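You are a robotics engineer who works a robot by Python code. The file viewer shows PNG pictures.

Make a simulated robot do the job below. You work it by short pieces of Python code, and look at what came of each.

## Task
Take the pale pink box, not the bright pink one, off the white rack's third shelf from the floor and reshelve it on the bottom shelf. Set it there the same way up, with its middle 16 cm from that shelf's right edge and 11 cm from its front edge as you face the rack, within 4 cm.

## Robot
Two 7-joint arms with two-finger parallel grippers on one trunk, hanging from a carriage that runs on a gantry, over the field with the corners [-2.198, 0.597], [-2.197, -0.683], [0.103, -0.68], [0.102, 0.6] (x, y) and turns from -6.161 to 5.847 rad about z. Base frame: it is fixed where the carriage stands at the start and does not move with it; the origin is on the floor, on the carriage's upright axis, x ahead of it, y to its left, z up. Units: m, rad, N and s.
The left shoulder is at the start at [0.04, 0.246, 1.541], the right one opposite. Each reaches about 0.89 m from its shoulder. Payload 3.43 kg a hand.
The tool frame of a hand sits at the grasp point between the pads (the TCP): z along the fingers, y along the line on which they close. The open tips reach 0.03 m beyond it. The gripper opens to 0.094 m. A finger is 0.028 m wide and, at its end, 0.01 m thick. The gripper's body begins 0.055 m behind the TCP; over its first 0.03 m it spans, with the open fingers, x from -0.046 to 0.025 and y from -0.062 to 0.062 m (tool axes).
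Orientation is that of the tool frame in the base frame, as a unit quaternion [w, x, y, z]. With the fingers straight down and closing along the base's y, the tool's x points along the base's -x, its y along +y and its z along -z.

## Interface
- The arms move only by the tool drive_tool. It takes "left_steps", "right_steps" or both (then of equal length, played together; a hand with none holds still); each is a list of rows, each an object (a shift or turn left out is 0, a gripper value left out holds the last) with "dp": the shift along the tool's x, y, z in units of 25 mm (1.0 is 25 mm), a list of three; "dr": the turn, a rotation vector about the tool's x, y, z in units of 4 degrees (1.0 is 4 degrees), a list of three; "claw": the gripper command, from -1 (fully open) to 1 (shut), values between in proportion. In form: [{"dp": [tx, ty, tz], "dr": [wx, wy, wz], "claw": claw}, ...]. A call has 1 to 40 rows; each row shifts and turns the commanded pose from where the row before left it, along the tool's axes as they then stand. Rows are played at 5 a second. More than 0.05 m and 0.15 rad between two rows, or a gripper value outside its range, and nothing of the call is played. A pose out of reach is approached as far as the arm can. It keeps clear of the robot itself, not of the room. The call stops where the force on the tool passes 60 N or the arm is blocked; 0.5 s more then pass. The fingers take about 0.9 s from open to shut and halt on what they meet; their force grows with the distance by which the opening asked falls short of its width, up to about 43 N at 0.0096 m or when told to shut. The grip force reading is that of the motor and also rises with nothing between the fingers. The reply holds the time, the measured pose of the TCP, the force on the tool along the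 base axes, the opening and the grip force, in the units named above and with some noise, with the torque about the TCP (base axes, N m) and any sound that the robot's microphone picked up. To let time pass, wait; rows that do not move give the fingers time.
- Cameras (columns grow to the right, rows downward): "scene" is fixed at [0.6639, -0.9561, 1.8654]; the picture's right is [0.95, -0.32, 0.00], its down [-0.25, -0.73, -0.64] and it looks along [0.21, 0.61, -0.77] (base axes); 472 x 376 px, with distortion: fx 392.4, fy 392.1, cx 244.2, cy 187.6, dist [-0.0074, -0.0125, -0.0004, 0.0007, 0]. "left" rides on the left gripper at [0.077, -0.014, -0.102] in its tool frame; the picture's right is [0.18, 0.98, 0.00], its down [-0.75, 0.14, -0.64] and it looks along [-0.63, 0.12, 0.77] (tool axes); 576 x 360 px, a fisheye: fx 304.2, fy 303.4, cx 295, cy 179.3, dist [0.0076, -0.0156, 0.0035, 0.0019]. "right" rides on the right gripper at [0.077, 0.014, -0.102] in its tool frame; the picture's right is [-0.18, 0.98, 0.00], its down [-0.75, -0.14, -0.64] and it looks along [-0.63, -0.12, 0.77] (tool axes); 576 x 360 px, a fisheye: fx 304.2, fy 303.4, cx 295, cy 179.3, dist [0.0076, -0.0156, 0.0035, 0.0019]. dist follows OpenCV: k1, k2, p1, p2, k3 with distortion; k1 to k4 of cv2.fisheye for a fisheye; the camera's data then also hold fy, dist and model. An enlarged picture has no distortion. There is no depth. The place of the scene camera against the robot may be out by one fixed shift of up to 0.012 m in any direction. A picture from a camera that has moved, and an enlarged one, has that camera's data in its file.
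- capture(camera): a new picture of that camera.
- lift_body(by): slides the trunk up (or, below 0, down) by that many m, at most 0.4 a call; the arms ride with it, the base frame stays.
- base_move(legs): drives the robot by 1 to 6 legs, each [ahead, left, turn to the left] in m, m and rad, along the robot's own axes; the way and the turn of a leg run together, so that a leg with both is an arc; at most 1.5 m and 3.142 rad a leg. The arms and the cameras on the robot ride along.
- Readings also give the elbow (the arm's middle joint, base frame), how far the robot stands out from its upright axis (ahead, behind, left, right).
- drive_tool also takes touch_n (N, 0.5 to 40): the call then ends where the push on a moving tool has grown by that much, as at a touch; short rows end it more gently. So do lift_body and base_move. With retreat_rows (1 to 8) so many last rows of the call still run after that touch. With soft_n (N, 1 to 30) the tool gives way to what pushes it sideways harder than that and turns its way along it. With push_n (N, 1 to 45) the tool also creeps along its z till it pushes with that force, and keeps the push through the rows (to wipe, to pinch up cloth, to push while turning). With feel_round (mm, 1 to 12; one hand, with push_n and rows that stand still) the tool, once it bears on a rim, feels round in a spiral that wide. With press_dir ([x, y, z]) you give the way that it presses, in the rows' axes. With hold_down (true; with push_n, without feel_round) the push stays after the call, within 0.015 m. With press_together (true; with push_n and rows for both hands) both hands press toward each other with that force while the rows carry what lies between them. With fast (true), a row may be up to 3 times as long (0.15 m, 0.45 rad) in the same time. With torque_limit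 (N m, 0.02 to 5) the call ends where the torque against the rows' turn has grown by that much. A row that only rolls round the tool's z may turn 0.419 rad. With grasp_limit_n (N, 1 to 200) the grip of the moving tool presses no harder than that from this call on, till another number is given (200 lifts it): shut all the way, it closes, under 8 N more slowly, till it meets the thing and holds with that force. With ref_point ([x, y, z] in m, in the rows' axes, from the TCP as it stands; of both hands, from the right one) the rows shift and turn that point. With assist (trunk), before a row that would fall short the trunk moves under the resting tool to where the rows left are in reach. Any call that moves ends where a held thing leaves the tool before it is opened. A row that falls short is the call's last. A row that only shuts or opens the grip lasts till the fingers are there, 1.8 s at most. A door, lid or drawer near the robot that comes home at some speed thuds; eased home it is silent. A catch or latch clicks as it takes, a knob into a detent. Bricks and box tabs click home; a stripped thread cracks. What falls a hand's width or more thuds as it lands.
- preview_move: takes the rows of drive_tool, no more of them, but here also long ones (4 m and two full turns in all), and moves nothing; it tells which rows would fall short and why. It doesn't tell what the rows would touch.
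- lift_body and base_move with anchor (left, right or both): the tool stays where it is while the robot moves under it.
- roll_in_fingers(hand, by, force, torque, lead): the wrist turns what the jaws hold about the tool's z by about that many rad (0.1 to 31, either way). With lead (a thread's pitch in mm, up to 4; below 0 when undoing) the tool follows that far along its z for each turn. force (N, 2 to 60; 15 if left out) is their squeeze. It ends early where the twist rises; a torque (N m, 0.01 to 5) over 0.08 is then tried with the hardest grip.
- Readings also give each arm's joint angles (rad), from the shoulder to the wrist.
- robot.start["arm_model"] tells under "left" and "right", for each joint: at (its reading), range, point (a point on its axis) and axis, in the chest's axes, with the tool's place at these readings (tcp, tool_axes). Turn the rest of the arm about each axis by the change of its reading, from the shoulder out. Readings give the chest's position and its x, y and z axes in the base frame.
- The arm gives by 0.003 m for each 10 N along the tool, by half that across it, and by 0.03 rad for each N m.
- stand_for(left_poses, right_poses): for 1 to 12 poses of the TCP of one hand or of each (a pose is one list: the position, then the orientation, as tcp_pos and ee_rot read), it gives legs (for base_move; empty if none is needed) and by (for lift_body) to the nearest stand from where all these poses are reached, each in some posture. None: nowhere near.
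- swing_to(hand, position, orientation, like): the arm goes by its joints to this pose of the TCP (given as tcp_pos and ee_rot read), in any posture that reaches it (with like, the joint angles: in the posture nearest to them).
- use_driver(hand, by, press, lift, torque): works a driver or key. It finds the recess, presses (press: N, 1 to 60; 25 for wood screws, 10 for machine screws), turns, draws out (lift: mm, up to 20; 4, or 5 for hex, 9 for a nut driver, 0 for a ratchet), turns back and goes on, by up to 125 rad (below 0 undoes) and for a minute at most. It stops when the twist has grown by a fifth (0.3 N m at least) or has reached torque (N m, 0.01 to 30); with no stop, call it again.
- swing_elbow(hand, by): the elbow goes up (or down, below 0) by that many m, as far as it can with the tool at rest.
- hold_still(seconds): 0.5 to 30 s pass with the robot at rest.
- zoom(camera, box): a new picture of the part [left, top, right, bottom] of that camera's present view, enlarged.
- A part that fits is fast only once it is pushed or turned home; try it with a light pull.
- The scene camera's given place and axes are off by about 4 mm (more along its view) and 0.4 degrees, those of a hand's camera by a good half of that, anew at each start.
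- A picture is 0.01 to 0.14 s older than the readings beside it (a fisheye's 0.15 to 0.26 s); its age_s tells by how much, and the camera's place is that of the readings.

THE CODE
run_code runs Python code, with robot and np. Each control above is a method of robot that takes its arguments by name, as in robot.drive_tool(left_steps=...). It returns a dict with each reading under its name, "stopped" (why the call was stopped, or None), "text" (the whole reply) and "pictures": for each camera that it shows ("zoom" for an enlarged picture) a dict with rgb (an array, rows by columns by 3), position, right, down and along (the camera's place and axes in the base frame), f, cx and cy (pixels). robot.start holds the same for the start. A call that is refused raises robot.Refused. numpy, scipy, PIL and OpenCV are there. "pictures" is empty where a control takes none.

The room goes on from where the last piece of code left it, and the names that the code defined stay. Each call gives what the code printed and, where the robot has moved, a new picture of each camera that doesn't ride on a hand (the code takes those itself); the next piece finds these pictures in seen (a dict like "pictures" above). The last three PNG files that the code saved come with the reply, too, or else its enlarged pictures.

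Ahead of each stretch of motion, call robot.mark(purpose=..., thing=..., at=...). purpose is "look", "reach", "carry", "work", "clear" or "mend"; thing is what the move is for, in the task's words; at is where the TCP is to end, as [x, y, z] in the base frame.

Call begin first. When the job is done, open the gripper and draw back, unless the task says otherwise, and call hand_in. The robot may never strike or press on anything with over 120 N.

Request:
begin()

```text
The code runs in /workdir/runs/start0.
t: 0.0
left_tcp_pos: [0.5117, 0.0498, 1.6373]
left_ee_rot: [0.0, 0.0, 1.0, 0.0]
left_ft_force: [-0.2, 0.0, -0.6]
left_torque: [-0.03, -0.02, 0.01]
left_finger_gap: 0.0941
left_grasp_force: 0.0
left_joint angles: [2.611, -0.218, -2.539, 1.031, -1.449, 1.436, 2.318]
left_elbow: [0.2262, 0.1583, 1.8095]
right_tcp_pos: [0.3542, -0.2996, 1.0005]
right_ee_rot: [0.001, 0.001, 1.0, 0.001]
right_ft_force: [-0.7, 0.1, -0.2]
right_torque: [0.03, -0.01, 0.02]
right_finger_gap: 0.0939
right_grasp_force: 0.1
right_joint angles: [-0.187, 0.047, -0.03, 1.806, 0.709, -1.634, -0.67]
right_elbow: [0.0061, -0.2621, 1.205]
trunk travel left (down, up): [-0.694, 0.087]
robot x, y, heading: [0.002, -0.001, 0.002]
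stands out: [0.567, 0.094, 0.315, 0.362]
chest position: [-0.001, 0.0004, 1.5412]
chest axes: [[1.0, 0.0, 0.0], [0.0, 1.0, 0.0], [0.0, 0.0, 1.0]]
at 0 s; pictures: scene
```

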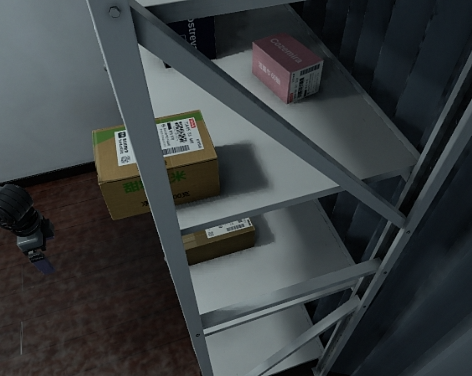

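```python
import json
from PIL import Image
def show(d,depth=0):
    for k,v in d.items():
        if k=='pictures':
            for c,p in v.items():
                print(c,{kk:(vv if kk!='rgb' else vv.shape) for kk,vv in p.items()})
        else: print(k,v)
show(robot.start)
def save(p,name,s=2):
    im=Image.fromarray(np.asarray(p['rgb']).astype(np.uint8)); im=im.resize((int(im.width*s),int(im.height*s)),Image.LANCZOS); im.save(name)
P0={}
for c in ['scene','left','right']:
    r=robot.capture(camera=c); P0[c]=r['pictures'][c]; save(P0[c],c+'0.png',2)
    print({k:v for k,v in P0[c].items() if k!='rgb'})
```

```text
stopped None
text t: 0.0
left_tcp_pos: [0.5117, 0.0498, 1.6373]
left_ee_rot: [0.0, 0.0, 1.0, 0.0]
left_ft_force: [-0.2, 0.0, -0.6]
left_torque: [-0.03, -0.02, 0.01]
left_finger_gap: 0.0941
left_grasp_force: 0.0
left_joint angles: [2.611, -0.218, -2.539, 1.031, -1.449, 1.436, 2.318]
left_elbow: [0.2262, 0.1583, 1.8095]
right_tcp_pos: [0.3542, -0.2996, 1.0005]
right_ee_rot: [0.001, 0.001, 1.0, 0.001]
right_ft_force: [-0.7, 0.1, -0.2]
right_torque: [0.03, -0.01, 0.02]
right_finger_gap: 0.0939
right_grasp_force: 0.1
right_joint angles: [-0.187, 0.047, -0.03, 1.806, 0.709, -1.634, -0.67]
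right_elbow: [0.0061, -0.2621, 1.205]
trunk travel left (down, up): [-0.694, 0.087]
robot x, y, heading: [0.002, -0.001, 0.002]
stands out: [0.567, 0.094, 0.315, 0.362]
chest position: [-0.001, 0.0004, 1.5412]
chest axes: [[1.0, 0.0, 0.0], [0.0, 1.0, 0.0], [0.0, 0.0, 1.0]]
t 0.0
left_tcp_pos [0.5117, 0.0498, 1.6373]
left_ee_rot [0.0, 0.0, 1.0, 0.0]
left_ft_force [-0.2, 0.0, -0.6]
left_torque [-0.03, -0.02, 0.01]
left_finger_gap 0.0941
left_grasp_force 0.0
left_joint angles [2.611, -0.218, -2.539, 1.031, -1.449, 1.436, 2.318]
left_elbow [0.2262, 0.1583, 1.8095]
right_tcp_pos [0.3542, -0.2996, 1.0005]
right_ee_rot [0.001, 0.001, 1.0, 0.001]
right_ft_force [-0.7, 0.1, -0.2]
right_torque [0.03, -0.01, 0.02]
right_finger_gap 0.0939
right_grasp_force 0.1
right_joint angles [-0.187, 0.047, -0.03, 1.806, 0.709, -1.634, -0.67]
right_elbow [0.0061, -0.2621, 1.205]
trunk travel left (down, up) [-0.694, 0.087]
robot x, y, heading [0.002, -0.001, 0.002]
stands out [0.567, 0.094, 0.315, 0.362]
chest position [-0.001, 0.0004, 1.5412]
chest axes [[1.0, 0.0, 0.0], [0.0, 1.0, 0.0], [0.0, 0.0, 1.0]]
scene {'position': array([ 0.6639, -0.9561,  1.8654]), 'right': array([ 0.9469, -0.3215,  0.    ]), 'down': array([-0.2471, -0.7278, -0.6398]), 'along': array([ 0.2057,  0.6058, -0.7686]), 'f': 392.4, 'cx': 244.2, 'cy': 187.6, 'fy': 392.1, 'dist': array([-0.0074, -0.0125, -0.0004,  0.0007,  0.    ]), 'model': 'radial', 'age_s': 0.084, 'rgb': (376, 472, 3)}
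right {'position': array([ 0.2764, -0.2852,  1.1016]), 'right': array([1.837e-01, 9.830e-01, 3.000e-04]), 'down': array([ 0.754 , -0.141 ,  0.6416]), 'along': array([ 0.6307, -0.1176, -0.767 ]), 'f': 304.2, 'cx': 295.0, 'cy': 179.3, 'fy': 303.4, 'dist': array([ 0.0076, -0.0156,  0.0035,  0.0019]), 'model': 'fisheye', 'age_s': 0.182, 'rgb': (360, 576, 3)}
left {'position': array([0.4361, 0.0357, 1.7377]), 'right': array([-1.837e-01,  9.830e-01,  5.000e-04]), 'down': array([0.7523, 0.1402, 0.6437]), 'along': array([ 0.6328,  0.1186, -0.7652]), 'f': 304.2, 'cx': 295.0, 'cy': 179.3, 'fy': 303.4, 'dist': array([ 0.0076, -0.0156,  0.0035,  0.0019]), 'model': 'fisheye', 'age_s': 0.253, 'rgb': (360, 576, 3)}
arm_model {'left': {'at': [2.61154, -0.21782, -2.53876, 1.03219, -1.44932, 1.43623, 2.31745], 'range': [[-1.15192, 2.96706], [-0.40143, 2.56563], [-2.56563, 2.56563], [0.03491, 2.51327], [-1.46608, 1.46608], [-2.00713, 2.00713], [-3.00197, 3.00197]], 'point': [[0.04, 0.1732, 0.0], [0.04, 0.2462, 0.0], [0.0902, 0.2242, 0.0856], [0.2275, 0.1557, 0.2691], [0.4596, -0.0071, 0.2955], [0.5123, 0.0497, 0.2851], [0.5123, 0.0497, 0.2301]], 'axis': [[0.0, -1.0, 0.0], [-0.8628, 0.0, 0.5055], [-0.4936, 0.2161, -0.8424], [0.5792, 0.8043, -0.1331], [-0.0909, -0.0985, -0.991], [-0.7339, 0.6792, -0.0002], [-0.0002, 0.0001, 1.0]], 'slides': [False, False, False, False, False, False, False], 'tcp': [0.5123, 0.0497, 0.0951], 'tool_axes': [[-1.0, 0.0, -0.0002], [0.0, 1.0, -0.0001], [0.0002, -0.0001, -1.0]]}, 'right': {'at': [-0.18692, 0.0473, -0.02967, 1.80729, 0.7093, -1.63433, -0.67056], 'range': [[-1.15192, 2.96706], [-0.40143, 2.56563], [-2.56563, 2.56563], [0.03491, 2.51327], [-1.46608, 1.46608], [-2.00713, 2.00713], [-3.00197, 3.00197]], 'point': [[0.04, -0.1732, 0.0], [0.04, -0.2462, 0.0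], [0.0211, -0.251, -0.0997], [0.0078, -0.2612, -0.3384], [0.2919, -0.2512, -0.356], [0.353, -0.2996, -0.351], [0.353, -0.2996, -0.406]], 'axis': [[0.0, -1.0, 0.0], [-0.9826, 0.0, 0.1858], [-0.1856, -0.0472, -0.9815], [0.038, -0.9984, 0.0408], [0.0496, -0.0389, -0.998], [-0.6212, -0.7837, -0.0003], [-0.0002, 0.0005, -1.0]], 'slides': [False, False, False, False, False, False, False], 'tcp': [0.353, -0.2995, -0.541], 'tool_axes': [[-1.0, -0.0003, 0.0002], [-0.0003, 1.0, 0.0005], [-0.0002, 0.0005, -1.0]]}}
{'position': array([ 0.6639, -0.9561,  1.8654]), 'right': array([ 0.9469, -0.3215,  0.    ]), 'down': array([-0.2471, -0.7278, -0.6398]), 'along': array([ 0.2057,  0.6058, -0.7686]), 'f': 392.4, 'cx': 244.2, 'cy': 187.6, 'fy': 392.1, 'dist': array([-0.0074, -0.0125, -0.0004,  0.0007,  0.    ]), 'model': 'radial', 'age_s': 0.084}
{'position': array([0.4361, 0.0357, 1.7377]), 'right': array([-1.837e-01,  9.830e-01,  5.000e-04]), 'down': array([0.7523, 0.1402, 0.6437]), 'along': array([ 0.6328,  0.1186, -0.7652]), 'f': 304.2, 'cx': 295.0, 'cy': 179.3, 'fy': 303.4, 'dist': array([ 0.0076, -0.0156,  0.0035,  0.0019]), 'model': 'fisheye', 'age_s': 0.253}
{'position': array([ 0.2764, -0.2852,  1.1016]), 'right': array([1.837e-01, 9.830e-01, 3.000e-04]), 'down': array([ 0.754 , -0.141 ,  0.6416]), 'along': array([ 0.6307, -0.1176, -0.767 ]), 'f': 304.2, 'cx': 295.0, 'cy': 179.3, 'fy': 303.4, 'dist': array([ 0.0076, -0.0156,  0.0035,  0.0019]), 'model': 'fisheye', 'age_s': 0.182}
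at 0 s; pictures: scene0.png, left0.png, right0.png
```

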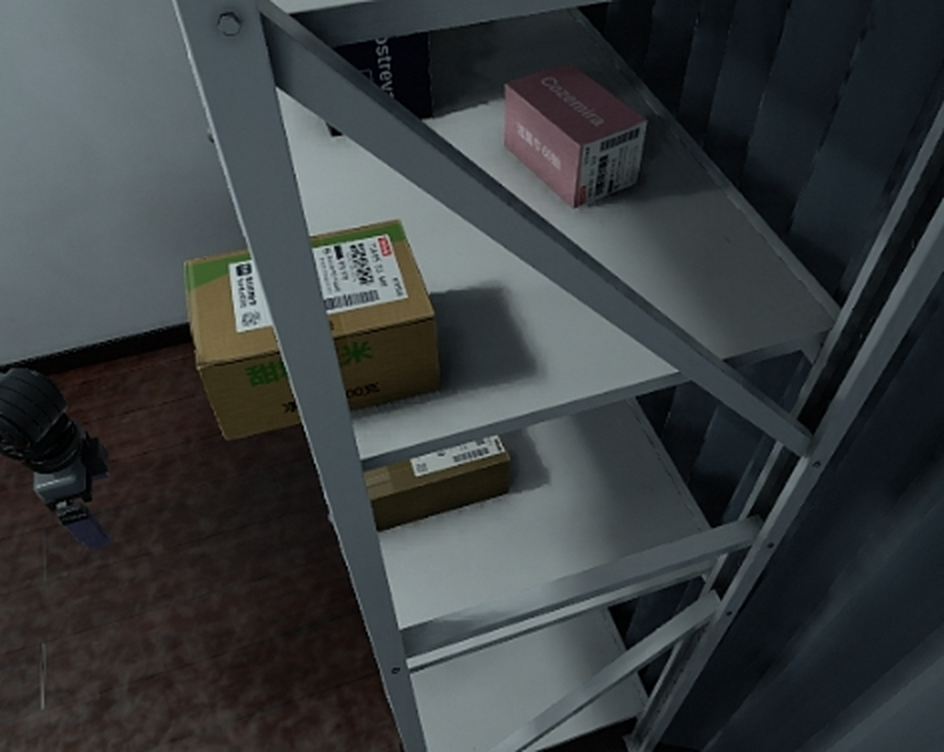

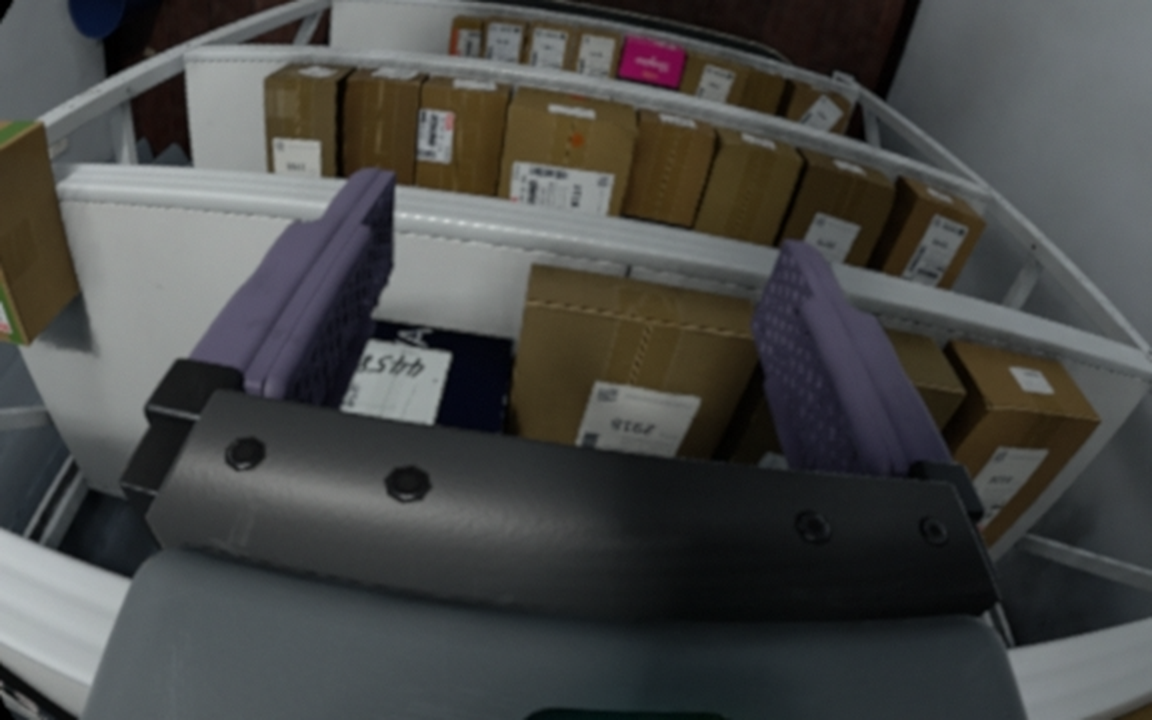

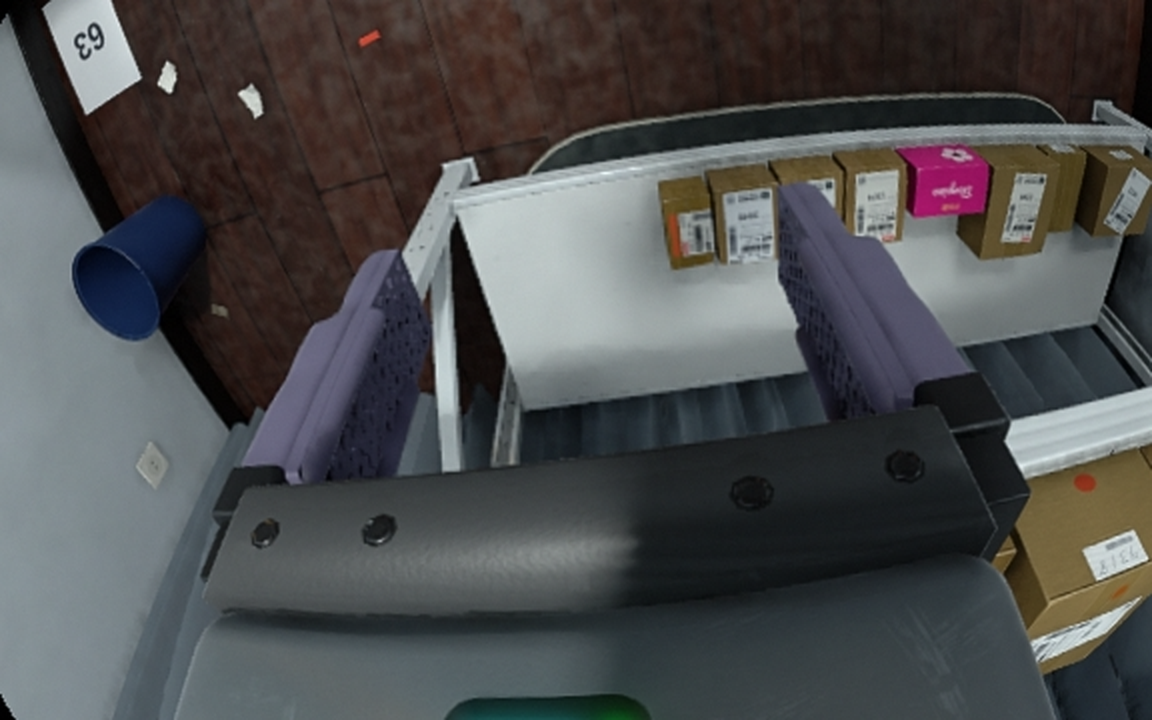

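```python
import cv2
def K(p): return np.array([[p['f'],0,p['cx']],[0,p.get('fy',p['f']),p['cy']],[0,0,1.]])
def ray(p,u,v):
    m=p.get('model'); pt=np.array([[[u,v]]],float)
    if m=='fisheye': x,y=cv2.fisheye.undistortPoints(pt,K(p),np.array(p['dist'],float).reshape(4,1))[0,0]
    elif m=='radial': x,y=cv2.undistortPoints(pt,K(p),np.array(p['dist'],float))[0,0]
    else: x,y=(u-p['cx'])/p['f'],(v-p['cy'])/p.get('fy',p['f'])
    d=x*np.array(p['right'])+y*np.array(p['down'])+np.array(p['along'])
    return np.array(p['position']),d/np.linalg.norm(d)
def proj(p,X):
    X=np.atleast_2d(np.array(X,float))-p['position']
    C=np.stack([X@p['right'],X@p['down'],X@p['along']],1)
    m=p.get('model')
    if m=='fisheye':
        r=np.hypot(C[:,0],C[:,1]); th=np.arctan2(r,C[:,2]); k=p['dist']
        td=th*(1+k[0]*th**2+k[1]*th**4+k[2]*th**6+k[3]*th**8)
        return np.stack([p['f']*td*C[:,0]/r+p['cx'],p['fy']*td*C[:,1]/r+p['cy']],1)
    if m=='radial': return cv2.projectPoints(C,np.zeros(3),np.zeros(3),K(p),np.array(p['dist'],float))[0][:,0]
    return np.stack([p['f']*C[:,0]/C[:,2]+p['cx'],p.get('fy',p['f'])*C[:,1]/C[:,2]+p['cy']],1)
def tri(*rs):
    A=np.zeros((3,3));b=np.zeros(3)
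    for o,d in rs:
        M=np.eye(3)-np.outer(d,d);A+=M;b+=M@o
    X=np.linalg.solve(A,b)
    return X,[round(float(np.linalg.norm(np.cross(X-o,d))),4) for o,d in rs]
def onp(r,ax,val):
    o,d=r; return o+d*(val-o[ax])/d[ax]
np.set_printoptions(precision=4,suppress=True)
Z={}
def zm(cam,box,name):
    r=robot.zoom(camera=cam,box=box); p=r['pictures']['zoom']; Z[name]=p; save(p,name+'.png',1); print(name,{k:(v if k!='rgb' else v.shape) for k,v in p.items()}); return p
zm('scene',[240,20,340,110],'zbox')
zm('scene',[170,230,400,376],'zbot')
zm('right',[200,60,400,220],'zrb')
```

```text
zbox {'position': array([ 0.6639, -0.9561,  1.8654]), 'right': array([ 0.9469, -0.3215,  0.    ]), 'down': array([-0.2471, -0.7278, -0.6398]), 'along': array([ 0.2057,  0.6058, -0.7686]), 'f': 1633.9, 'cx': 45.1, 'cy': 699.4, 'age_s': 0.084, 'rgb': (376, 472, 3)}
zbot {'position': array([ 0.6639, -0.9561,  1.8654]), 'right': array([ 0.9469, -0.3215,  0.    ]), 'down': array([-0.2471, -0.7278, -0.6398]), 'along': array([ 0.2057,  0.6058, -0.7686]), 'f': 802.0, 'cx': 152.2, 'cy': -28.6, 'age_s': 0.084, 'rgb': (376, 472, 3)}
zrb {'position': array([ 0.2764, -0.2852,  1.1016]), 'right': array([0.1837, 0.983 , 0.0003]), 'down': array([ 0.754 , -0.141 ,  0.6416]), 'along': array([ 0.6307, -0.1176, -0.767 ]), 'f': 798.8, 'cx': 272.1, 'cy': 404.7, 'age_s': 0.182, 'rgb': (576, 576, 3)}
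at 0 s; pictures: zbox.png, zbot.png, zrb.png
```

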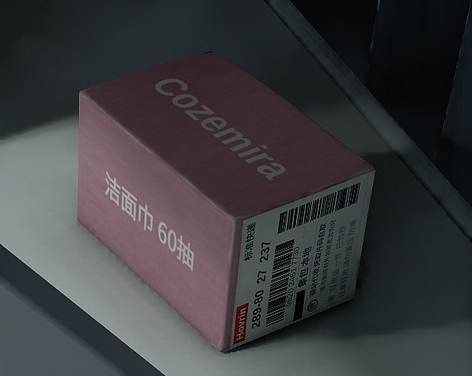

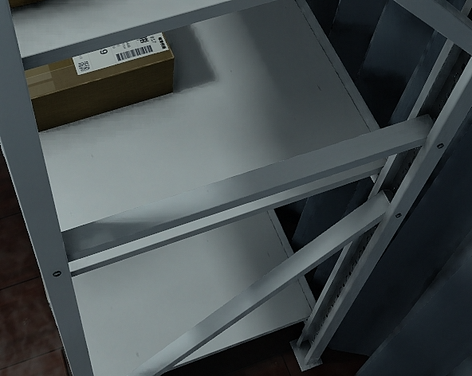

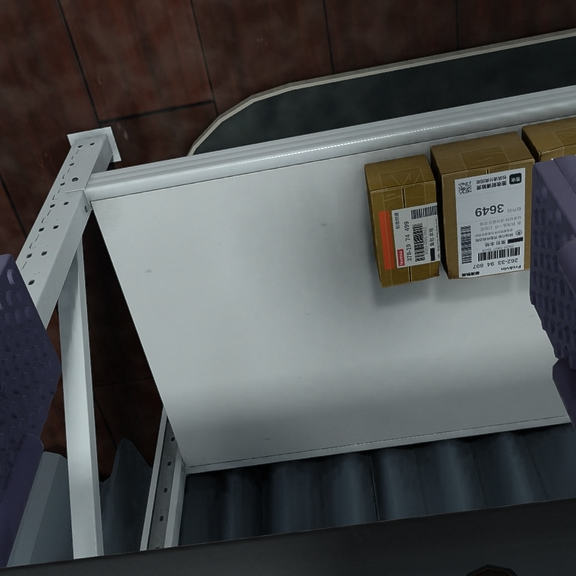

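```python
zm('left',[0,0,180,180],'zl1')
zm('left',[120,0,300,120],'zl2')
zm('scene',[80,90,260,270],'zs2')
print(onp(ray(Z['zrb'],95,130),2,0), onp(ray(Z['zbot'],305,360),2,0))
print(tri(ray(Z['zrb'],185,473),ray(Z['zbot'],311,317)))
```

```text
zl1 {'position': array([0.4361, 0.0357, 1.7377]), 'right': array([-0.1837,  0.983 ,  0.0005]), 'down': array([0.7523, 0.1402, 0.6437]), 'along': array([ 0.6328,  0.1186, -0.7652]), 'f': 268.1, 'cx': 574.8, 'cy': 574.8, 'age_s': 0.253, 'rgb': (576, 576, 3)}
zl2 {'position': array([0.4361, 0.0357, 1.7377]), 'right': array([-0.1837,  0.983 ,  0.0005]), 'down': array([0.7523, 0.1402, 0.6437]), 'along': array([ 0.6328,  0.1186, -0.7652]), 'f': 743.9, 'cx': 561.8, 'cy': 650.1, 'age_s': 0.253, 'rgb': (576, 576, 3)}
zs2 {'position': array([ 0.6639, -0.9561,  1.8654]), 'right': array([ 0.9469, -0.3215,  0.    ]), 'down': array([-0.2471, -0.7278, -0.6398]), 'along': array([ 0.2057,  0.6058, -0.7686]), 'f': 817.3, 'cx': 391.1, 'cy': 203.8, 'age_s': 0.084, 'rgb': (376, 472, 3)}
[ 0.6452 -0.6053 -0.    ] [ 1.1246 -0.6242  0.    ]
(array([ 1.1243, -0.5878,  0.202 ]), [0.0054, 0.0054])
at 0 s; pictures: zl1.png, zl2.png, zs2.png
```

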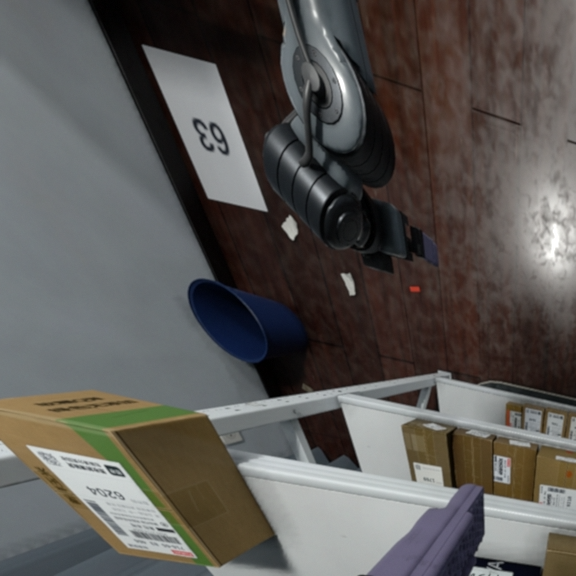

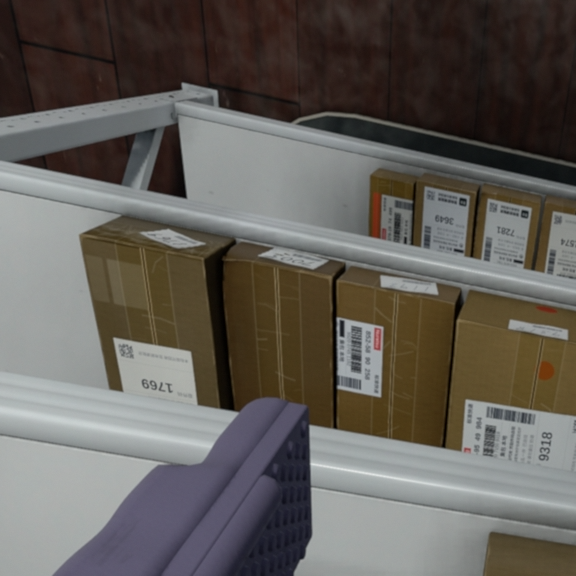

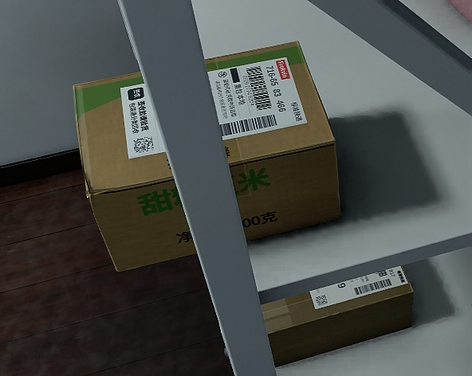

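```python
s=Z['zs2'];l=Z['zl1']
print('top FL',tri(ray(s,74,89),ray(l,111,432)))
print('top BL',tri(ray(s,299,41),ray(l,219,567)))
print('bot FR',tri(ray(s,117,272),ray(l,92,391)))
print('shelf1 FR',tri(ray(Z['zrb'],90,201),ray(Z['zl2'],178,116)))
print('shelf1 FR edge',tri(ray(Z['zrb'],85,190),ray(Z['zl2'],175,107)))
print('foot',tri(ray(Z['zrb'],111,127),ray(Z['zl2'],217,90)))
print('small box top FR',tri(ray(Z['zrb'],368,192),ray(Z['zl2'],371,176)))
```

```text
top FL (array([ 0.5853, -0.4223,  1.4312]), [0.0028, 0.0028])
top BL (array([ 0.7652, -0.4247,  1.4336]), [0.0016, 0.0016])
bot FR (array([ 0.5813, -0.539 ,  1.3409]), [0.002, 0.002])
shelf1 FR (array([ 0.6772, -0.5937,  0.1604]), [0.0007, 0.0007])
shelf1 FR edge (array([ 0.6659, -0.5991,  0.1517]), [0.0005, 0.0005])
foot (array([ 0.6483, -0.584 , -0.0103]), [0.0009, 0.0009])
small box top FR (array([ 0.6925, -0.2495,  0.2369]), [0.0009, 0.0009])
at 0 s; pictures: none, as the robot has not moved
```

```python
S=P0['scene']
print('sh3 right edge',[onp(ray(s,u,v),1,-0.595) for u,v in [(258,291),(470,238)]])
print('sh3 right edge low',[onp(ray(s,u,v),1,-0.595) for u,v in [(262,303),(470,249)]])
zb=Z['zbot']
print('sh2 right edge',[onp(ray(zb,u,v),1,-0.595) for u,v in [(72,275),(383,169)]])
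print('sh1 right edge',[onp(ray(zb,u,v),1,-0.595) for u,v in [(188,361),(308,318)]])
b=Z['zbox']
for zs in [1.32,1.33,1.34]:
    A=onp(ray(b,78,220),2,zs);B=onp(ray(b,221,352),2,zs);C=onp(ray(b,360,305),2,zs)
    print(zs,A,B,C,np.linalg.norm(A-B),np.linalg.norm(B-C),np.degrees(np.arctan2(*(A-B)[[1,0]])),np.degrees(np.arctan2(*(C-B)[[1,0]])))
    for P,(u,v) in [(A,(79,91)),(B,(234,219)),(C,(376,170))]:
        print('   ',tri((P,np.array([0,0,1.])),ray(b,u,v)))
zm('scene',[150,0,290,110],'zs3')
zm('left',[160,110,340,240],'zl3')
zm('left',[0,220,140,360],'zl4')
```

```text
sh3 right edge [array([ 0.6795, -0.595 ,  1.3448]), array([ 0.8541, -0.595 ,  1.3377])]
sh3 right edge low [array([ 0.6805, -0.595 ,  1.3276]), array([ 0.8554, -0.595 ,  1.3223])]
sh2 right edge [array([ 0.6813, -0.595 ,  0.8583]), array([ 1.1151, -0.595 ,  0.8639])]
sh1 right edge [array([ 0.8581, -0.595 ,  0.227 ]), array([ 1.1103, -0.595 ,  0.2161])]
1.32 [ 0.943  -0.1929  1.32  ] [ 0.9744 -0.3302  1.32  ] [ 1.0616 -0.3171  1.32  ] 0.14087278065644188 0.08812727420373291 102.89369926399951 8.521662440950736
    (array([ 0.9427, -0.1928,  1.4001]), [0.0004, 0.0004])
    (array([ 0.9743, -0.3301,  1.401 ]), [0.0002, 0.0002])
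    (array([ 1.0599, -0.3161,  1.402 ]), [0.002, 0.002])
1.33 [ 0.9379 -0.2069  1.33  ] [ 0.9688 -0.3417  1.33  ] [ 1.0543 -0.3289  1.33  ] 0.13828985471848007 0.08651144592717024 102.89369926399947 8.52166244095081
    (array([ 0.9376, -0.2068,  1.4086]), [0.0003, 0.0003])
    (array([ 0.9686, -0.3416,  1.4096]), [0.0002, 0.0002])
    (array([ 1.0526, -0.3278,  1.4105]), [0.002, 0.002])
1.34 [ 0.9328 -0.2209  1.34  ] [ 0.9631 -0.3532  1.34  ] [ 1.047  -0.3406  1.34  ] 0.1357069287805181 0.08489561765060752 102.89369926399941 8.52166244095081
    (array([ 0.9325, -0.2207,  1.4171]), [0.0003, 0.0003])
    (array([ 0.9629, -0.3531,  1.4181]), [0.0002, 0.0002])
    (array([ 1.0454, -0.3395,  1.419 ]), [0.002, 0.002])
zs3 {'position': array([ 0.6639, -0.9561,  1.8654]), 'right': array([ 0.9469, -0.3215,  0.    ]), 'down': array([-0.2471, -0.7278, -0.6398]), 'along': array([ 0.2057,  0.6058, -0.7686]), 'f': 1319.3, 'cx': 317.9, 'cy': 635.1, 'age_s': 0.084, 'rgb': (376, 472, 3)}
zl3 {'position': array([0.4361, 0.0357, 1.7377]), 'right': array([-0.1837,  0.983 ,  0.0005]), 'down': array([0.7523, 0.1402, 0.6437]), 'along': array([ 0.6328,  0.1186, -0.7652]), 'f': 906.0, 'cx': 438.6, 'cy': 302.4, 'age_s': 0.253, 'rgb': (576, 576, 3)}
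zl4 {'position': array([0.4361, 0.0357, 1.7377]), 'right': array([-0.1837,  0.983 ,  0.0005]), 'down': array([0.7523, 0.1402, 0.6437]), 'along': array([ 0.6328,  0.1186, -0.7652]), 'f': 288.5, 'cx': 618.5, 'cy': -42.9, 'age_s': 0.253, 'rgb': (576, 576, 3)}
at 0 s; pictures: zs3.png, zl3.png, zl4.png
```

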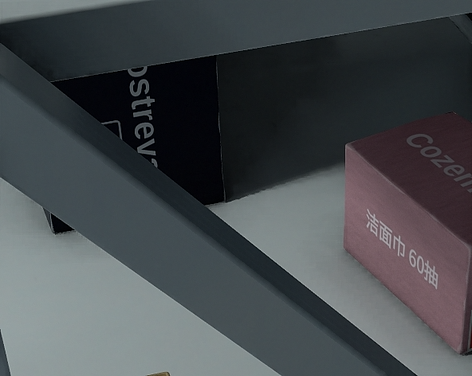

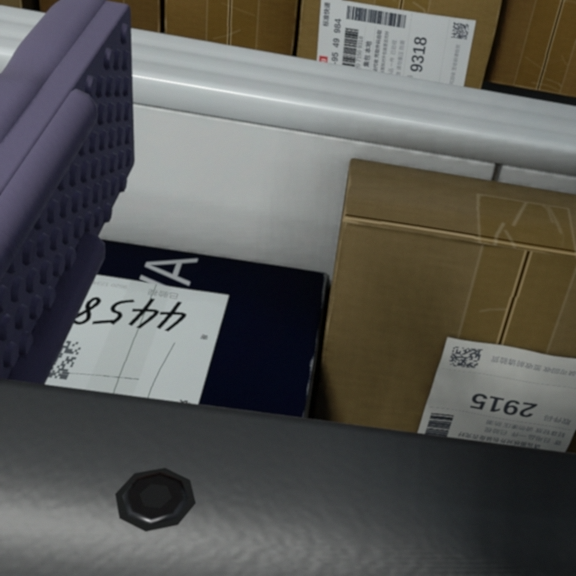

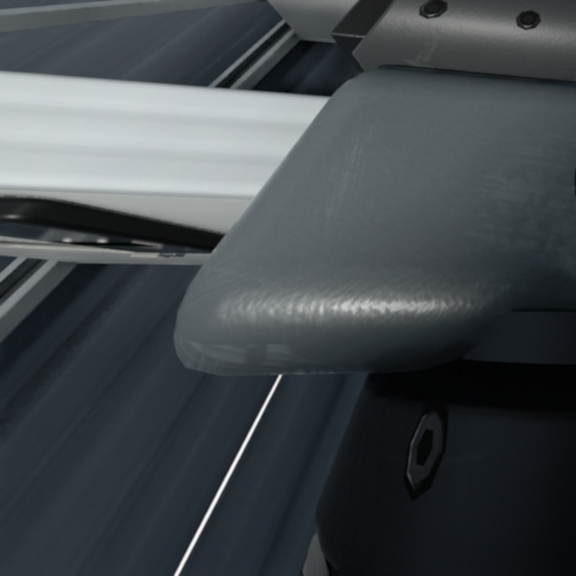

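```python
L=P0['left'];R=P0['right']
l4=Z['zl4'];l3=Z['zl3']
for x in [0.655,0.665,0.675]:
    print('x',x)
    print(' sh4 beam low',[onp(ray(l4,u,v),0,x) for u,v in [(0,72),(325,97)]], 'top',[onp(ray(l4,u,v),0,x) for u,v in [(0,189),(250,197)]])
    print(' sh4 beam low R',[onp(ray(L,u/2,v/2),0,x) for u,v in [(1012,648),(1150,618)]])
    print(' sh3 beam low',[onp(ray(l3,u,v),0,x) for u,v in [(135,33),(570,103)]],'top',[onp(ray(l3,u,v),0,x+0.012) for u,v in [(135,104),(495,164)]])
    print(' sh2 beam (right cam)',[onp(ray(R,u/2,v/2),0,x) for u,v in [(1010,420),(1150,388),(1028,478),(1150,445)]])
print('blue box',[onp(ray(Z['zs3'],u,v),2,1.335) for u,v in [(53,233),(225,202)]])
print('sh4 right side in scene',[onp(ray(Z['zs3'],u,v),1,-0.595) for u,v in [(55,80),(470,14)]])
print('sh3 back edge',[onp(ray(S,u/2,v/2),2,1.335) for u,v in [(575,10),(835,320)]])
print('wall +y',[onp(ray(S,u/2,v/2),2,0) for u,v in [(60,372),(185,345)]])
print('wall -y',[onp(ray(R,u/2,v/2),2,0) for u,v in [(60,60),(245,420)]])
print('bin',[onp(ray(R,u/2,v/2),2,0) for u,v in [(200,215)]])
print('sh1 front seam',[onp(ray(Z['zrb'],u,v),2,0.16) for u,v in [(90,201),(360,154)]],[onp(ray(R,u/2,v/2),2,0.16) for u,v in [(1085,146),(1135,147)]])
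print('sh1 back',[onp(ray(Z['zrb'],u,v),2,0.16) for u,v in [(185,473),(560,424)]])
zm('scene',[70,0,250,140],'zs4')
zm('scene',[0,170,110,290],'zs5')
zm('left',[440,240,576,360],'zl5')
```

```text
x 0.655
 sh4 beam low [array([ 0.655 , -0.2833,  1.6535]), array([ 0.655 , -0.1146,  1.6539])] top [array([ 0.655 , -0.216 ,  1.7043]), array([ 0.655 , -0.1139,  1.7039])]
 sh4 beam low R [array([0.655 , 0.2952, 1.6549]), array([0.655 , 0.45  , 1.6564])]
 sh3 beam low [array([ 0.655 , -0.0817,  1.2927]), array([0.655 , 0.1501, 1.2872])] top [array([ 0.667 , -0.0696,  1.3426]), array([0.667 , 0.1079, 1.344 ])]
 sh2 beam (right cam) [array([0.655 , 0.0092, 0.8034]), array([0.655 , 0.1936, 0.8063]), array([ 0.655 , -0.0048,  0.8654]), array([0.655 , 0.1422, 0.8688])]
x 0.665
 sh4 beam low [array([ 0.665 , -0.2979,  1.6497]), array([ 0.665 , -0.1215,  1.65  ])] top [array([ 0.665 , -0.2275,  1.7028]), array([ 0.665 , -0.1207,  1.7023])]
 sh4 beam low R [array([0.665 , 0.3071, 1.6511]), array([0.665 , 0.4689, 1.6527])]
 sh3 beam low [array([ 0.665 , -0.0871,  1.2724]), array([0.665 , 0.1554, 1.2666])] top [array([ 0.677 , -0.0742,  1.3254]), array([0.677, 0.111, 1.327])]
 sh2 beam (right cam) [array([0.665 , 0.017 , 0.7955]), array([0.665 , 0.2062, 0.7985]), array([0.665 , 0.0026, 0.8592]), array([0.665 , 0.1535, 0.8626])]
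x 0.675
 sh4 beam low [array([ 0.675 , -0.3125,  1.6458]), array([ 0.675 , -0.1284,  1.6462])] top [array([ 0.675 , -0.239 ,  1.7013]), array([ 0.675 , -0.1276,  1.7008])]
 sh4 beam low R [array([0.675 , 0.319 , 1.6473]), array([0.675 , 0.4879, 1.649 ])]
 sh3 beam low [array([ 0.675 , -0.0925,  1.2521]), array([0.675 , 0.1606, 1.246 ])] top [array([ 0.687 , -0.0787,  1.3083]), array([0.687 , 0.1142, 1.3099])]
 sh2 beam (right cam) [array([0.675 , 0.0248, 0.7877]), array([0.675 , 0.2189, 0.7907]), array([0.675 , 0.0101, 0.8529]), array([0.675 , 0.1648, 0.8565])]
blue box [array([ 0.7479, -0.1311,  1.335 ]), array([ 0.8729, -0.1325,  1.335 ])]
sh4 right side in scene [array([ 0.7087, -0.595 ,  1.6806]), array([ 0.8347, -0.595 ,  1.6802])]
sh3 back edge [array([1.1439, 0.0703, 1.335 ]), array([ 1.1343, -0.5786,  1.335 ])]
wall +y [array([-0.0972,  0.9554,  0.    ]), array([0.2836, 0.9455, 0.    ])]
wall -y [array([ 0.1004, -1.4643,  0.    ]), array([ 1.2276, -1.4937,  0.    ])]
bin [array([ 0.5995, -1.2474,  0.    ])]
sh1 front seam [array([ 0.6776, -0.5945,  0.16  ]), array([ 0.6792, -0.2513,  0.16  ])] [array([0.6885, 0.6394, 0.16  ]), array([0.6897, 0.8038, 0.16  ])]
sh1 back [array([ 1.169 , -0.5983,  0.16  ]), array([1.1726, 0.0071, 0.16  ])]
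zs4 {'position': array([ 0.6639, -0.9561,  1.8654]), 'right': array([ 0.9469, -0.3215,  0.    ]), 'down': array([-0.2471, -0.7278, -0.6398]), 'along': array([ 0.2057,  0.6058, -0.7686]), 'f': 1022.8, 'cx': 456.8, 'cy': 496.1, 'age_s': 0.084, 'rgb': (376, 472, 3)}
zs5 {'position': array([ 0.6639, -0.9561,  1.8654]), 'right': array([ 0.9469, -0.3215,  0.    ]), 'down': array([-0.2471, -0.7278, -0.6398]), 'along': array([ 0.2057,  0.6058, -0.7686]), 'f': 1221.1, 'cx': 772.9, 'cy': 54.8, 'age_s': 0.084, 'rgb': (376, 472, 3)}
zl5 {'position': array([0.4361, 0.0357, 1.7377]), 'right': array([-0.1837,  0.983 ,  0.0005]), 'down': array([0.7523, 0.1402, 0.6437]), 'along': array([ 0.6328,  0.1186, -0.7652]), 'f': 505.8, 'cx': -265.0, 'cy': -38.8, 'age_s': 0.253, 'rgb': (576, 576, 3)}
at 0 s; pictures: zs4.png, zs5.png, zl5.png
```

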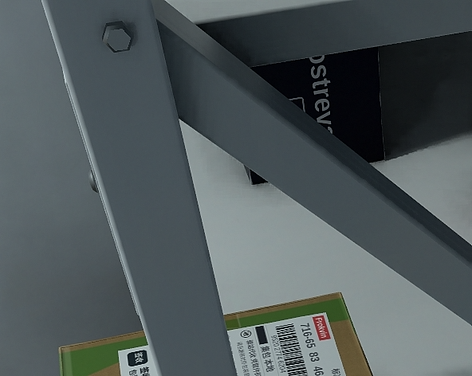

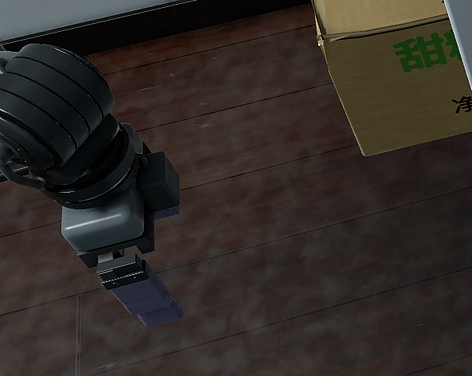

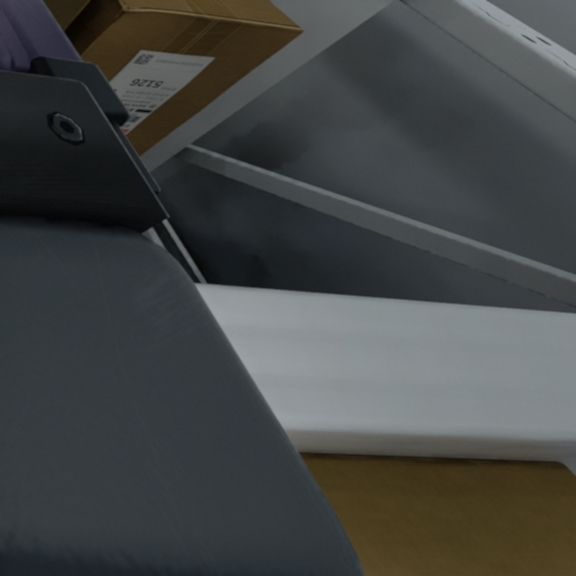

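```python
from scipy.spatial.transform import Rotation as Rot
from PIL import ImageDraw
AM=robot.start['arm_model']
def rodr(a,t):
    Kx=np.array([[0,-a[2],a[1]],[a[2],0,-a[0]],[-a[1],a[0],0]]); return np.eye(3)+np.sin(t)*Kx+(1-np.cos(t))*Kx@Kx
MM={h:dict(at=np.array(AM[h]['at']),pt=np.array(AM[h]['point']),ax=np.array([np.array(a)/np.linalg.norm(a) for a in AM[h]['axis']]),tcp=np.array(AM[h]['tcp']),R=np.array(AM[h]['tool_axes']).T,rng=np.array(AM[h]['range'])) for h in AM}
def fk(h,q,st):
    m=MM[h]; Rm=rodr([0,0,1.],st[3]); t=np.array(st[:3],float); P=[];A=[]
    for i in range(7):
        P.append(Rm@m['pt'][i]+t);A.append(Rm@m['ax'][i])
        Ri=rodr(m['ax'][i],q[i]-m['at'][i]); t=t+Rm@(m['pt'][i]-Ri@m['pt'][i]); Rm=Rm@Ri
    return np.array(P),np.array(A),Rm@m['tcp']+t,Rm@m['R']
st0=[0,0,1.5412,0]
P,A,t,Rm=fk('right',np.zeros(7),[0,0,0,0]);print(P,A,t,Rm,sep='\n')
P,A,t,Rm=fk('right',MM['right']['at'],st0)
p=zm('left',[0,0,110,50],'zarm')
for nm in ['zl1','zs5']:
    p=Z[nm]; im=Image.fromarray(p['rgb']).resize((p['rgb'].shape[1]*2,p['rgb'].shape[0]*2),Image.LANCZOS); im=im.point(lambda v:255*(v/255)**0.6); d=ImageDraw.Draw(im)
    uv=proj(p,np.vstack([P[3:],t]))*2
    d.line([tuple(x) for x in uv],fill='red')
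    for c in P[4:]:
        v=c-p['position'];v/=np.linalg.norm(v);e1=np.cross(v,[0,0,1]);e1/=np.linalg.norm(e1);e2=np.cross(v,e1)
        d.line([tuple(x) for x in proj(p,[c+0.045*(np.cos(a)*e1+np.sin(a)*e2) for a in np.linspace(0,6.29,40)])*2],fill='yellow')
    im.save('ov_'+nm+'.png')
```

```text
[[ 0.04   -0.1732  0.    ]
 [ 0.04   -0.2462  0.    ]
 [ 0.04   -0.2462 -0.1016]
 [ 0.0713 -0.2461 -0.3388]
 [ 0.04   -0.2462 -0.6219]
 [ 0.0401 -0.2461 -0.7   ]
 [ 0.0401 -0.2461 -0.755 ]]
[[ 0.     -1.      0.    ]
 [-1.      0.     -0.    ]
 [ 0.      0.0001 -1.    ]
 [ 0.0001 -1.     -0.0001]
 [-1.     -0.0001 -0.    ]
 [ 0.0001 -1.     -0.0001]
 [-0.      0.0001 -1.    ]]
[ 0.0401 -0.2461 -0.89  ]
[[-1.     -0.0001 -0.    ]
 [-0.0001  1.      0.0001]
 [ 0.      0.0001 -1.    ]]
zarm {'position': array([0.4361, 0.0357, 1.7377]), 'right': array([-0.1837,  0.983 ,  0.0005]), 'down': array([0.7523, 0.1402, 0.6437]), 'along': array([ 0.6328,  0.1186, -0.7652]), 'f': 356.0, 'cx': 763.4, 'cy': 763.4, 'age_s': 0.253, 'rgb': (576, 576, 3)}
at 0 s; pictures: zarm.png, ov_zl1.png, ov_zs5.png
```

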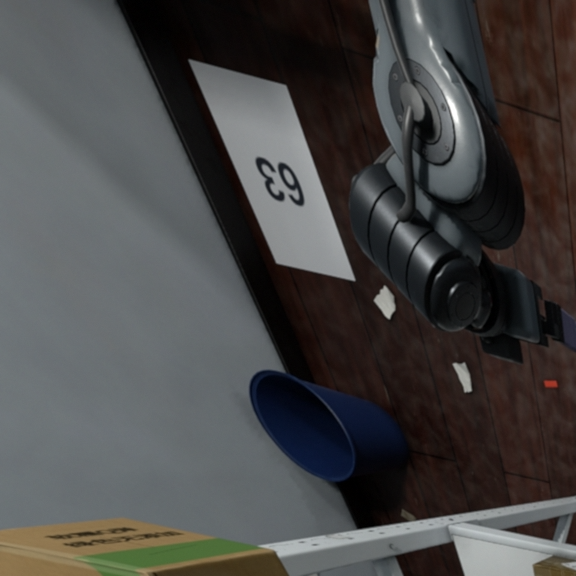

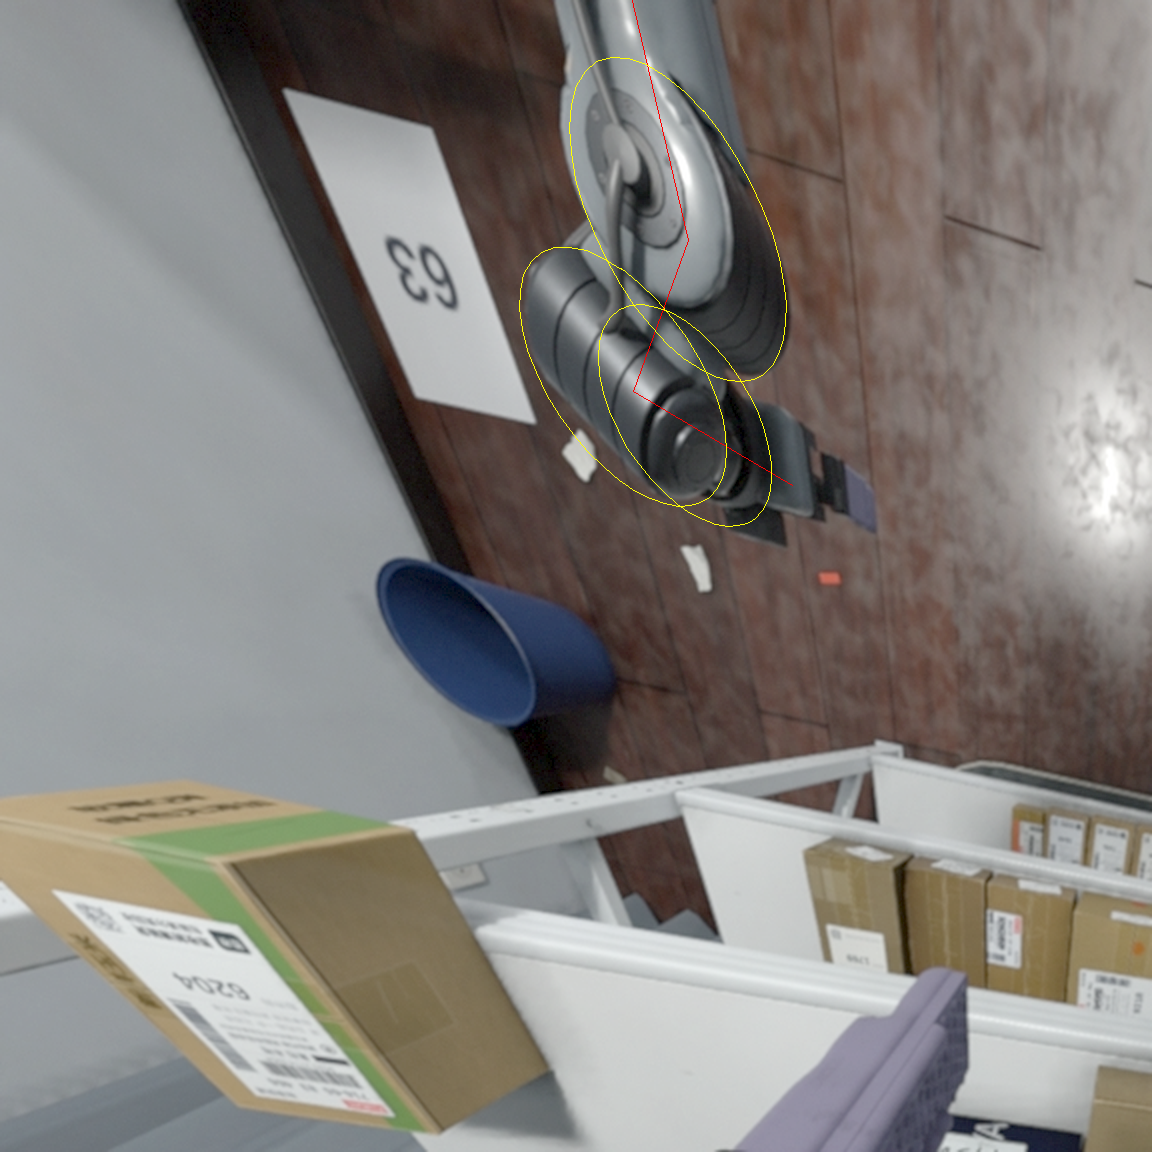

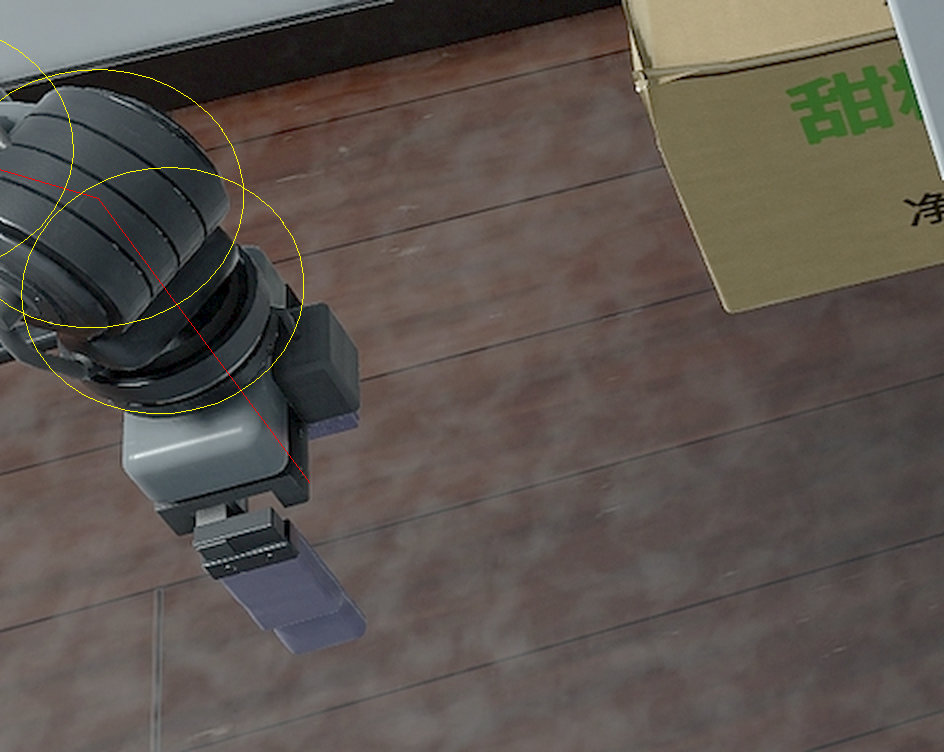

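```python
from scipy.optimize import least_squares, minimize
import time
OBS={'sh3':[0.655,1.16,-0.6,0.8,1.28,1.338],'sh4':[0.655,1.16,-0.6,0.8,1.652,2.0],'carton':[0.58,0.768,-0.542,-0.422,1.338,1.434],
'blue':[0.74,0.88,-0.135,0.05,1.338,1.58],'brown':[0.68,1.0,0.04,0.8,1.338,1.55],'post':[0.64,0.69,-0.645,-0.585,0,2.1],'side':[0.64,1.16,-0.645,-0.595,0,2.1],
'sh2':[0.655,1.16,-0.6,0.8,0.80,0.865],'sh2box':[0.66,1.0,-0.38,0.8,0.865,1.08],'back':[1.16,1.3,-1.5,1,0,2.1],'sh1':[0.655,1.16,-0.6,0.8,0.1,0.18],'sh1box':[0.67,0.9,-0.255,0.8,0.18,0.30],'wallL':[-3,2,0.95,1.2,0,3]}
ON=list(OBS);OB=np.array([OBS[k] for k in ON],float)
HP=np.array([[x,y,z,0.003] for x in(-0.025,0.025) for y in(-0.062,0,0.062) for z in(-0.055,-0.115)]+[[-0.046,y,z,0.003] for y in(-0.025,0.025) for z in(-0.055,-0.105)]+[[0.077,0.014,-0.105,0.03],[0.045,0.007,-0.125,0.02]]+[[0,y,z,0.014] for y in(-0.052,0.052) for z in (0.018,-0.02)])
def spheres(h,q,st):
    P,A,t,Rm=fk(h,q,st); S=[];N=[]
    for a in np.linspace(0,1,6): S.append([*(P[1]*(1-a)+P[3]*a),0.06]);N.append('upper')
    for a in np.linspace(0.15,0.85,6): S.append([*(P[3]*(1-a)+P[4]*a),0.048]);N.append('fore')
    S+= [[*P[4],0.052],[*P[5],0.047],[*P[6],0.042]];N+=['j5','j6','j7']
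    hp=HP.copy()
    if h=='left': hp[:,1]*=-1
    S=np.vstack([S,np.c_[hp[:,:3]@Rm.T+t,hp[:,3]]]);N+=['hand']*(len(hp)-4)+['finger']*4
    return S,N
def dists(S):
    lo=OB[:,0::2];hi=OB[:,1::2]
    d=np.maximum(lo[None]-S[:,None,:3],S[:,None,:3]-hi[None])
    return np.linalg.norm(np.maximum(d,0),axis=2)+np.minimum(d.max(2),0)-S[:,3:4]
def clear(h,q,st,nf=True):
    S,N=spheres(h,q,st);D=dists(S)
    if nf:D=D[:-4]
    i,j=np.unravel_index(D.argmin(),D.shape);return round(float(D[i,j]),3),N[i],ON[j]
BC=np.array([0.991,-0.279]);BY=np.radians(100.7)
def grasp(tilt,off=0.0,z=1.395,BC=BC,BY=BY):
    u=np.array([np.cos(BY),np.sin(BY),0]);th=np.radians(tilt)
    zt=np.sin(th)*u+np.cos(th)*np.array([0,0,-1.]);sg=1 if tilt>=0 else -1
    xt=sg*(np.cos(th)*u+np.sin(th)*np.array([0,0,1.]))
    return np.array([*BC,z])+off*u,np.stack([xt,np.cross(zt,xt),zt],1)
def perr(h,q,st,p,Rt):
    P,A,t,Rm=fk(h,q,st);return np.r_[t-p,0.2*Rot.from_matrix(Rt.T@Rm).as_rotvec()]
rng=np.random.default_rng(0)
def search(h,p,Rt,n=12,mar=0.1):
    m=MM[h];out=[]
    lo=np.r_[m['rng'][:,0]+mar,-0.2,-0.67,0.85,-2.6];hi=np.r_[m['rng'][:,1]-mar,0.098,0.55,1.62,2.6]; lo[3]=0.45
    for k in range(n):
        x0=lo+(hi-lo)*rng.uniform(0.2,0.8,11);x0[7:]=[0.09,-0.35,min(max(p[2]+0.15,0.86),1.6),1.3 if h=='right' else -1.3]
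        def f(x):
            S,_=spheres(h,x[:7],x[7:]);D=dists(S)[:-4].min(1)
            return np.r_[30*perr(h,x[:7],x[7:],p,Rt),np.maximum(0.07-D,0)]
        r=least_squares(f,x0,bounds=(lo,hi),max_nfev=60)
        e=np.linalg.norm(perr(h,r.x[:7],r.x[7:],p,Rt))
        out.append((r.cost,e,r.x,clear(h,r.x[:7],r.x[7:])))
    out.sort(key=lambda o:o[0]);return out
t0=time.time()
for h in ['right','left']:
  for tilt in [60,45,30,-30]:
    p,Rt=grasp(tilt,-0.02*np.sign(tilt))
    o=search(h,p,Rt,5)
    for c,e,x,cl in o[:2]: print(h,tilt,round(e,4),np.round(x,2),cl,'elbow',np.round(fk(h,x[:7],x[7:])[0][3],2))
print(time.time()-t0)
```

```text
right 60 0.0001 [ 1.4   1.86 -1.98  0.46 -0.04  1.6  -1.86  0.09 -0.37  1.55  1.49] (0.042, 'hand', 'sh3') elbow [ 0.67 -0.44  1.55]
right 60 0.0001 [ 0.17  1.68 -0.7   0.59 -0.15  1.5  -1.9   0.1  -0.35  1.53  1.24] (0.039, 'upper', 'sh4') elbow [ 0.67 -0.48  1.55]
right 45 0.0 [ 0.86  1.93 -1.68  0.45  0.03  1.71 -1.82  0.1  -0.26  1.48  1.43] (0.052, 'upper', 'sh4') elbow [ 0.66 -0.37  1.54]
right 45 0.0 [ 0.3   1.81 -1.1   0.45  0.02  1.69 -1.82  0.1  -0.23  1.49  1.24] (0.051, 'upper', 'sh4') elbow [ 0.66 -0.38  1.54]
right 30 0.0 [ 0.73  1.24  1.43  0.45 -0.31 -1.91  1.57  0.07 -0.31  1.59  1.35] (0.045, 'j6', 'sh4') elbow [ 0.66 -0.34  1.53]
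right 30 0.0 [ 0.6   1.26  1.55  0.46 -0.25 -1.91  1.53  0.07 -0.33  1.59  1.41] (0.045, 'j6', 'sh4') elbow [ 0.66 -0.34  1.53]
right -30 0.0001 [ 1.07  0.88  0.04  0.61 -0.56 -1.91 -1.02  0.08 -0.24  1.59  1.03] (0.044, 'j5', 'blue') elbow [ 0.64 -0.3   1.51]
right -30 0.0001 [ 0.81  1.19  0.36  0.56 -0.56 -1.91 -1.02  0.06 -0.34  1.57  1.39] (0.044, 'j5', 'sh4') elbow [ 0.64 -0.3   1.51]
left 60 0.0001 [ 1.76  1.04  1.94  0.56  0.15  1.5   1.9   0.09 -0.4   1.54 -1.38] (0.04, 'upper', 'sh4') elbow [ 0.67 -0.48  1.55]
left 60 0.0001 [ 1.78  0.97  1.93  0.58  0.21  1.53  1.97  0.1  -0.39  1.53 -1.35] (0.039, 'upper', 'sh4') elbow [ 0.67 -0.47  1.55]
left 45 0.0 [ 1.98  0.95  2.02  0.45 -0.02  1.71  1.83  0.1  -0.26  1.48 -1.41] (0.053, 'upper', 'sh4') elbow [ 0.66 -0.37  1.54]
left 45 0.0 [ 1.98  0.95  2.02  0.45 -0.02  1.71  1.82  0.1  -0.26  1.48 -1.41] (0.052, 'upper', 'sh4') elbow [ 0.66 -0.37  1.54]
left 30 0.0 [ 0.75  1.16  0.14  0.51  0.32 -1.91 -1.59  0.08 -0.38  1.6  -1.24] (0.046, 'j6', 'sh4') elbow [ 0.66 -0.34  1.53]
left 30 0.0001 [ 2.2   0.96  2.02  0.47 -0.44  1.69  1.43  0.1  -0.25  1.44 -1.43] (0.046, 'j6', 'sh4') elbow [ 0.66 -0.36  1.53]
left -30 0.0001 [ 0.96  1.28  0.94  0.46  0.57 -1.91  1.02  0.07 -0.4   1.54 -1.19] (0.043, 'j5', 'sh4') elbow [ 0.64 -0.29  1.51]
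left -30 0.0001 [ 0.19  2.09 -1.25  0.45 -0.6   1.67 -2.09  0.1  -0.4   1.37 -1.29] (0.028, 'j5', 'sh4') elbow [ 0.64 -0.27  1.51]
9.059025764465332
at 0 s; pictures: none, as the robot has not moved
```

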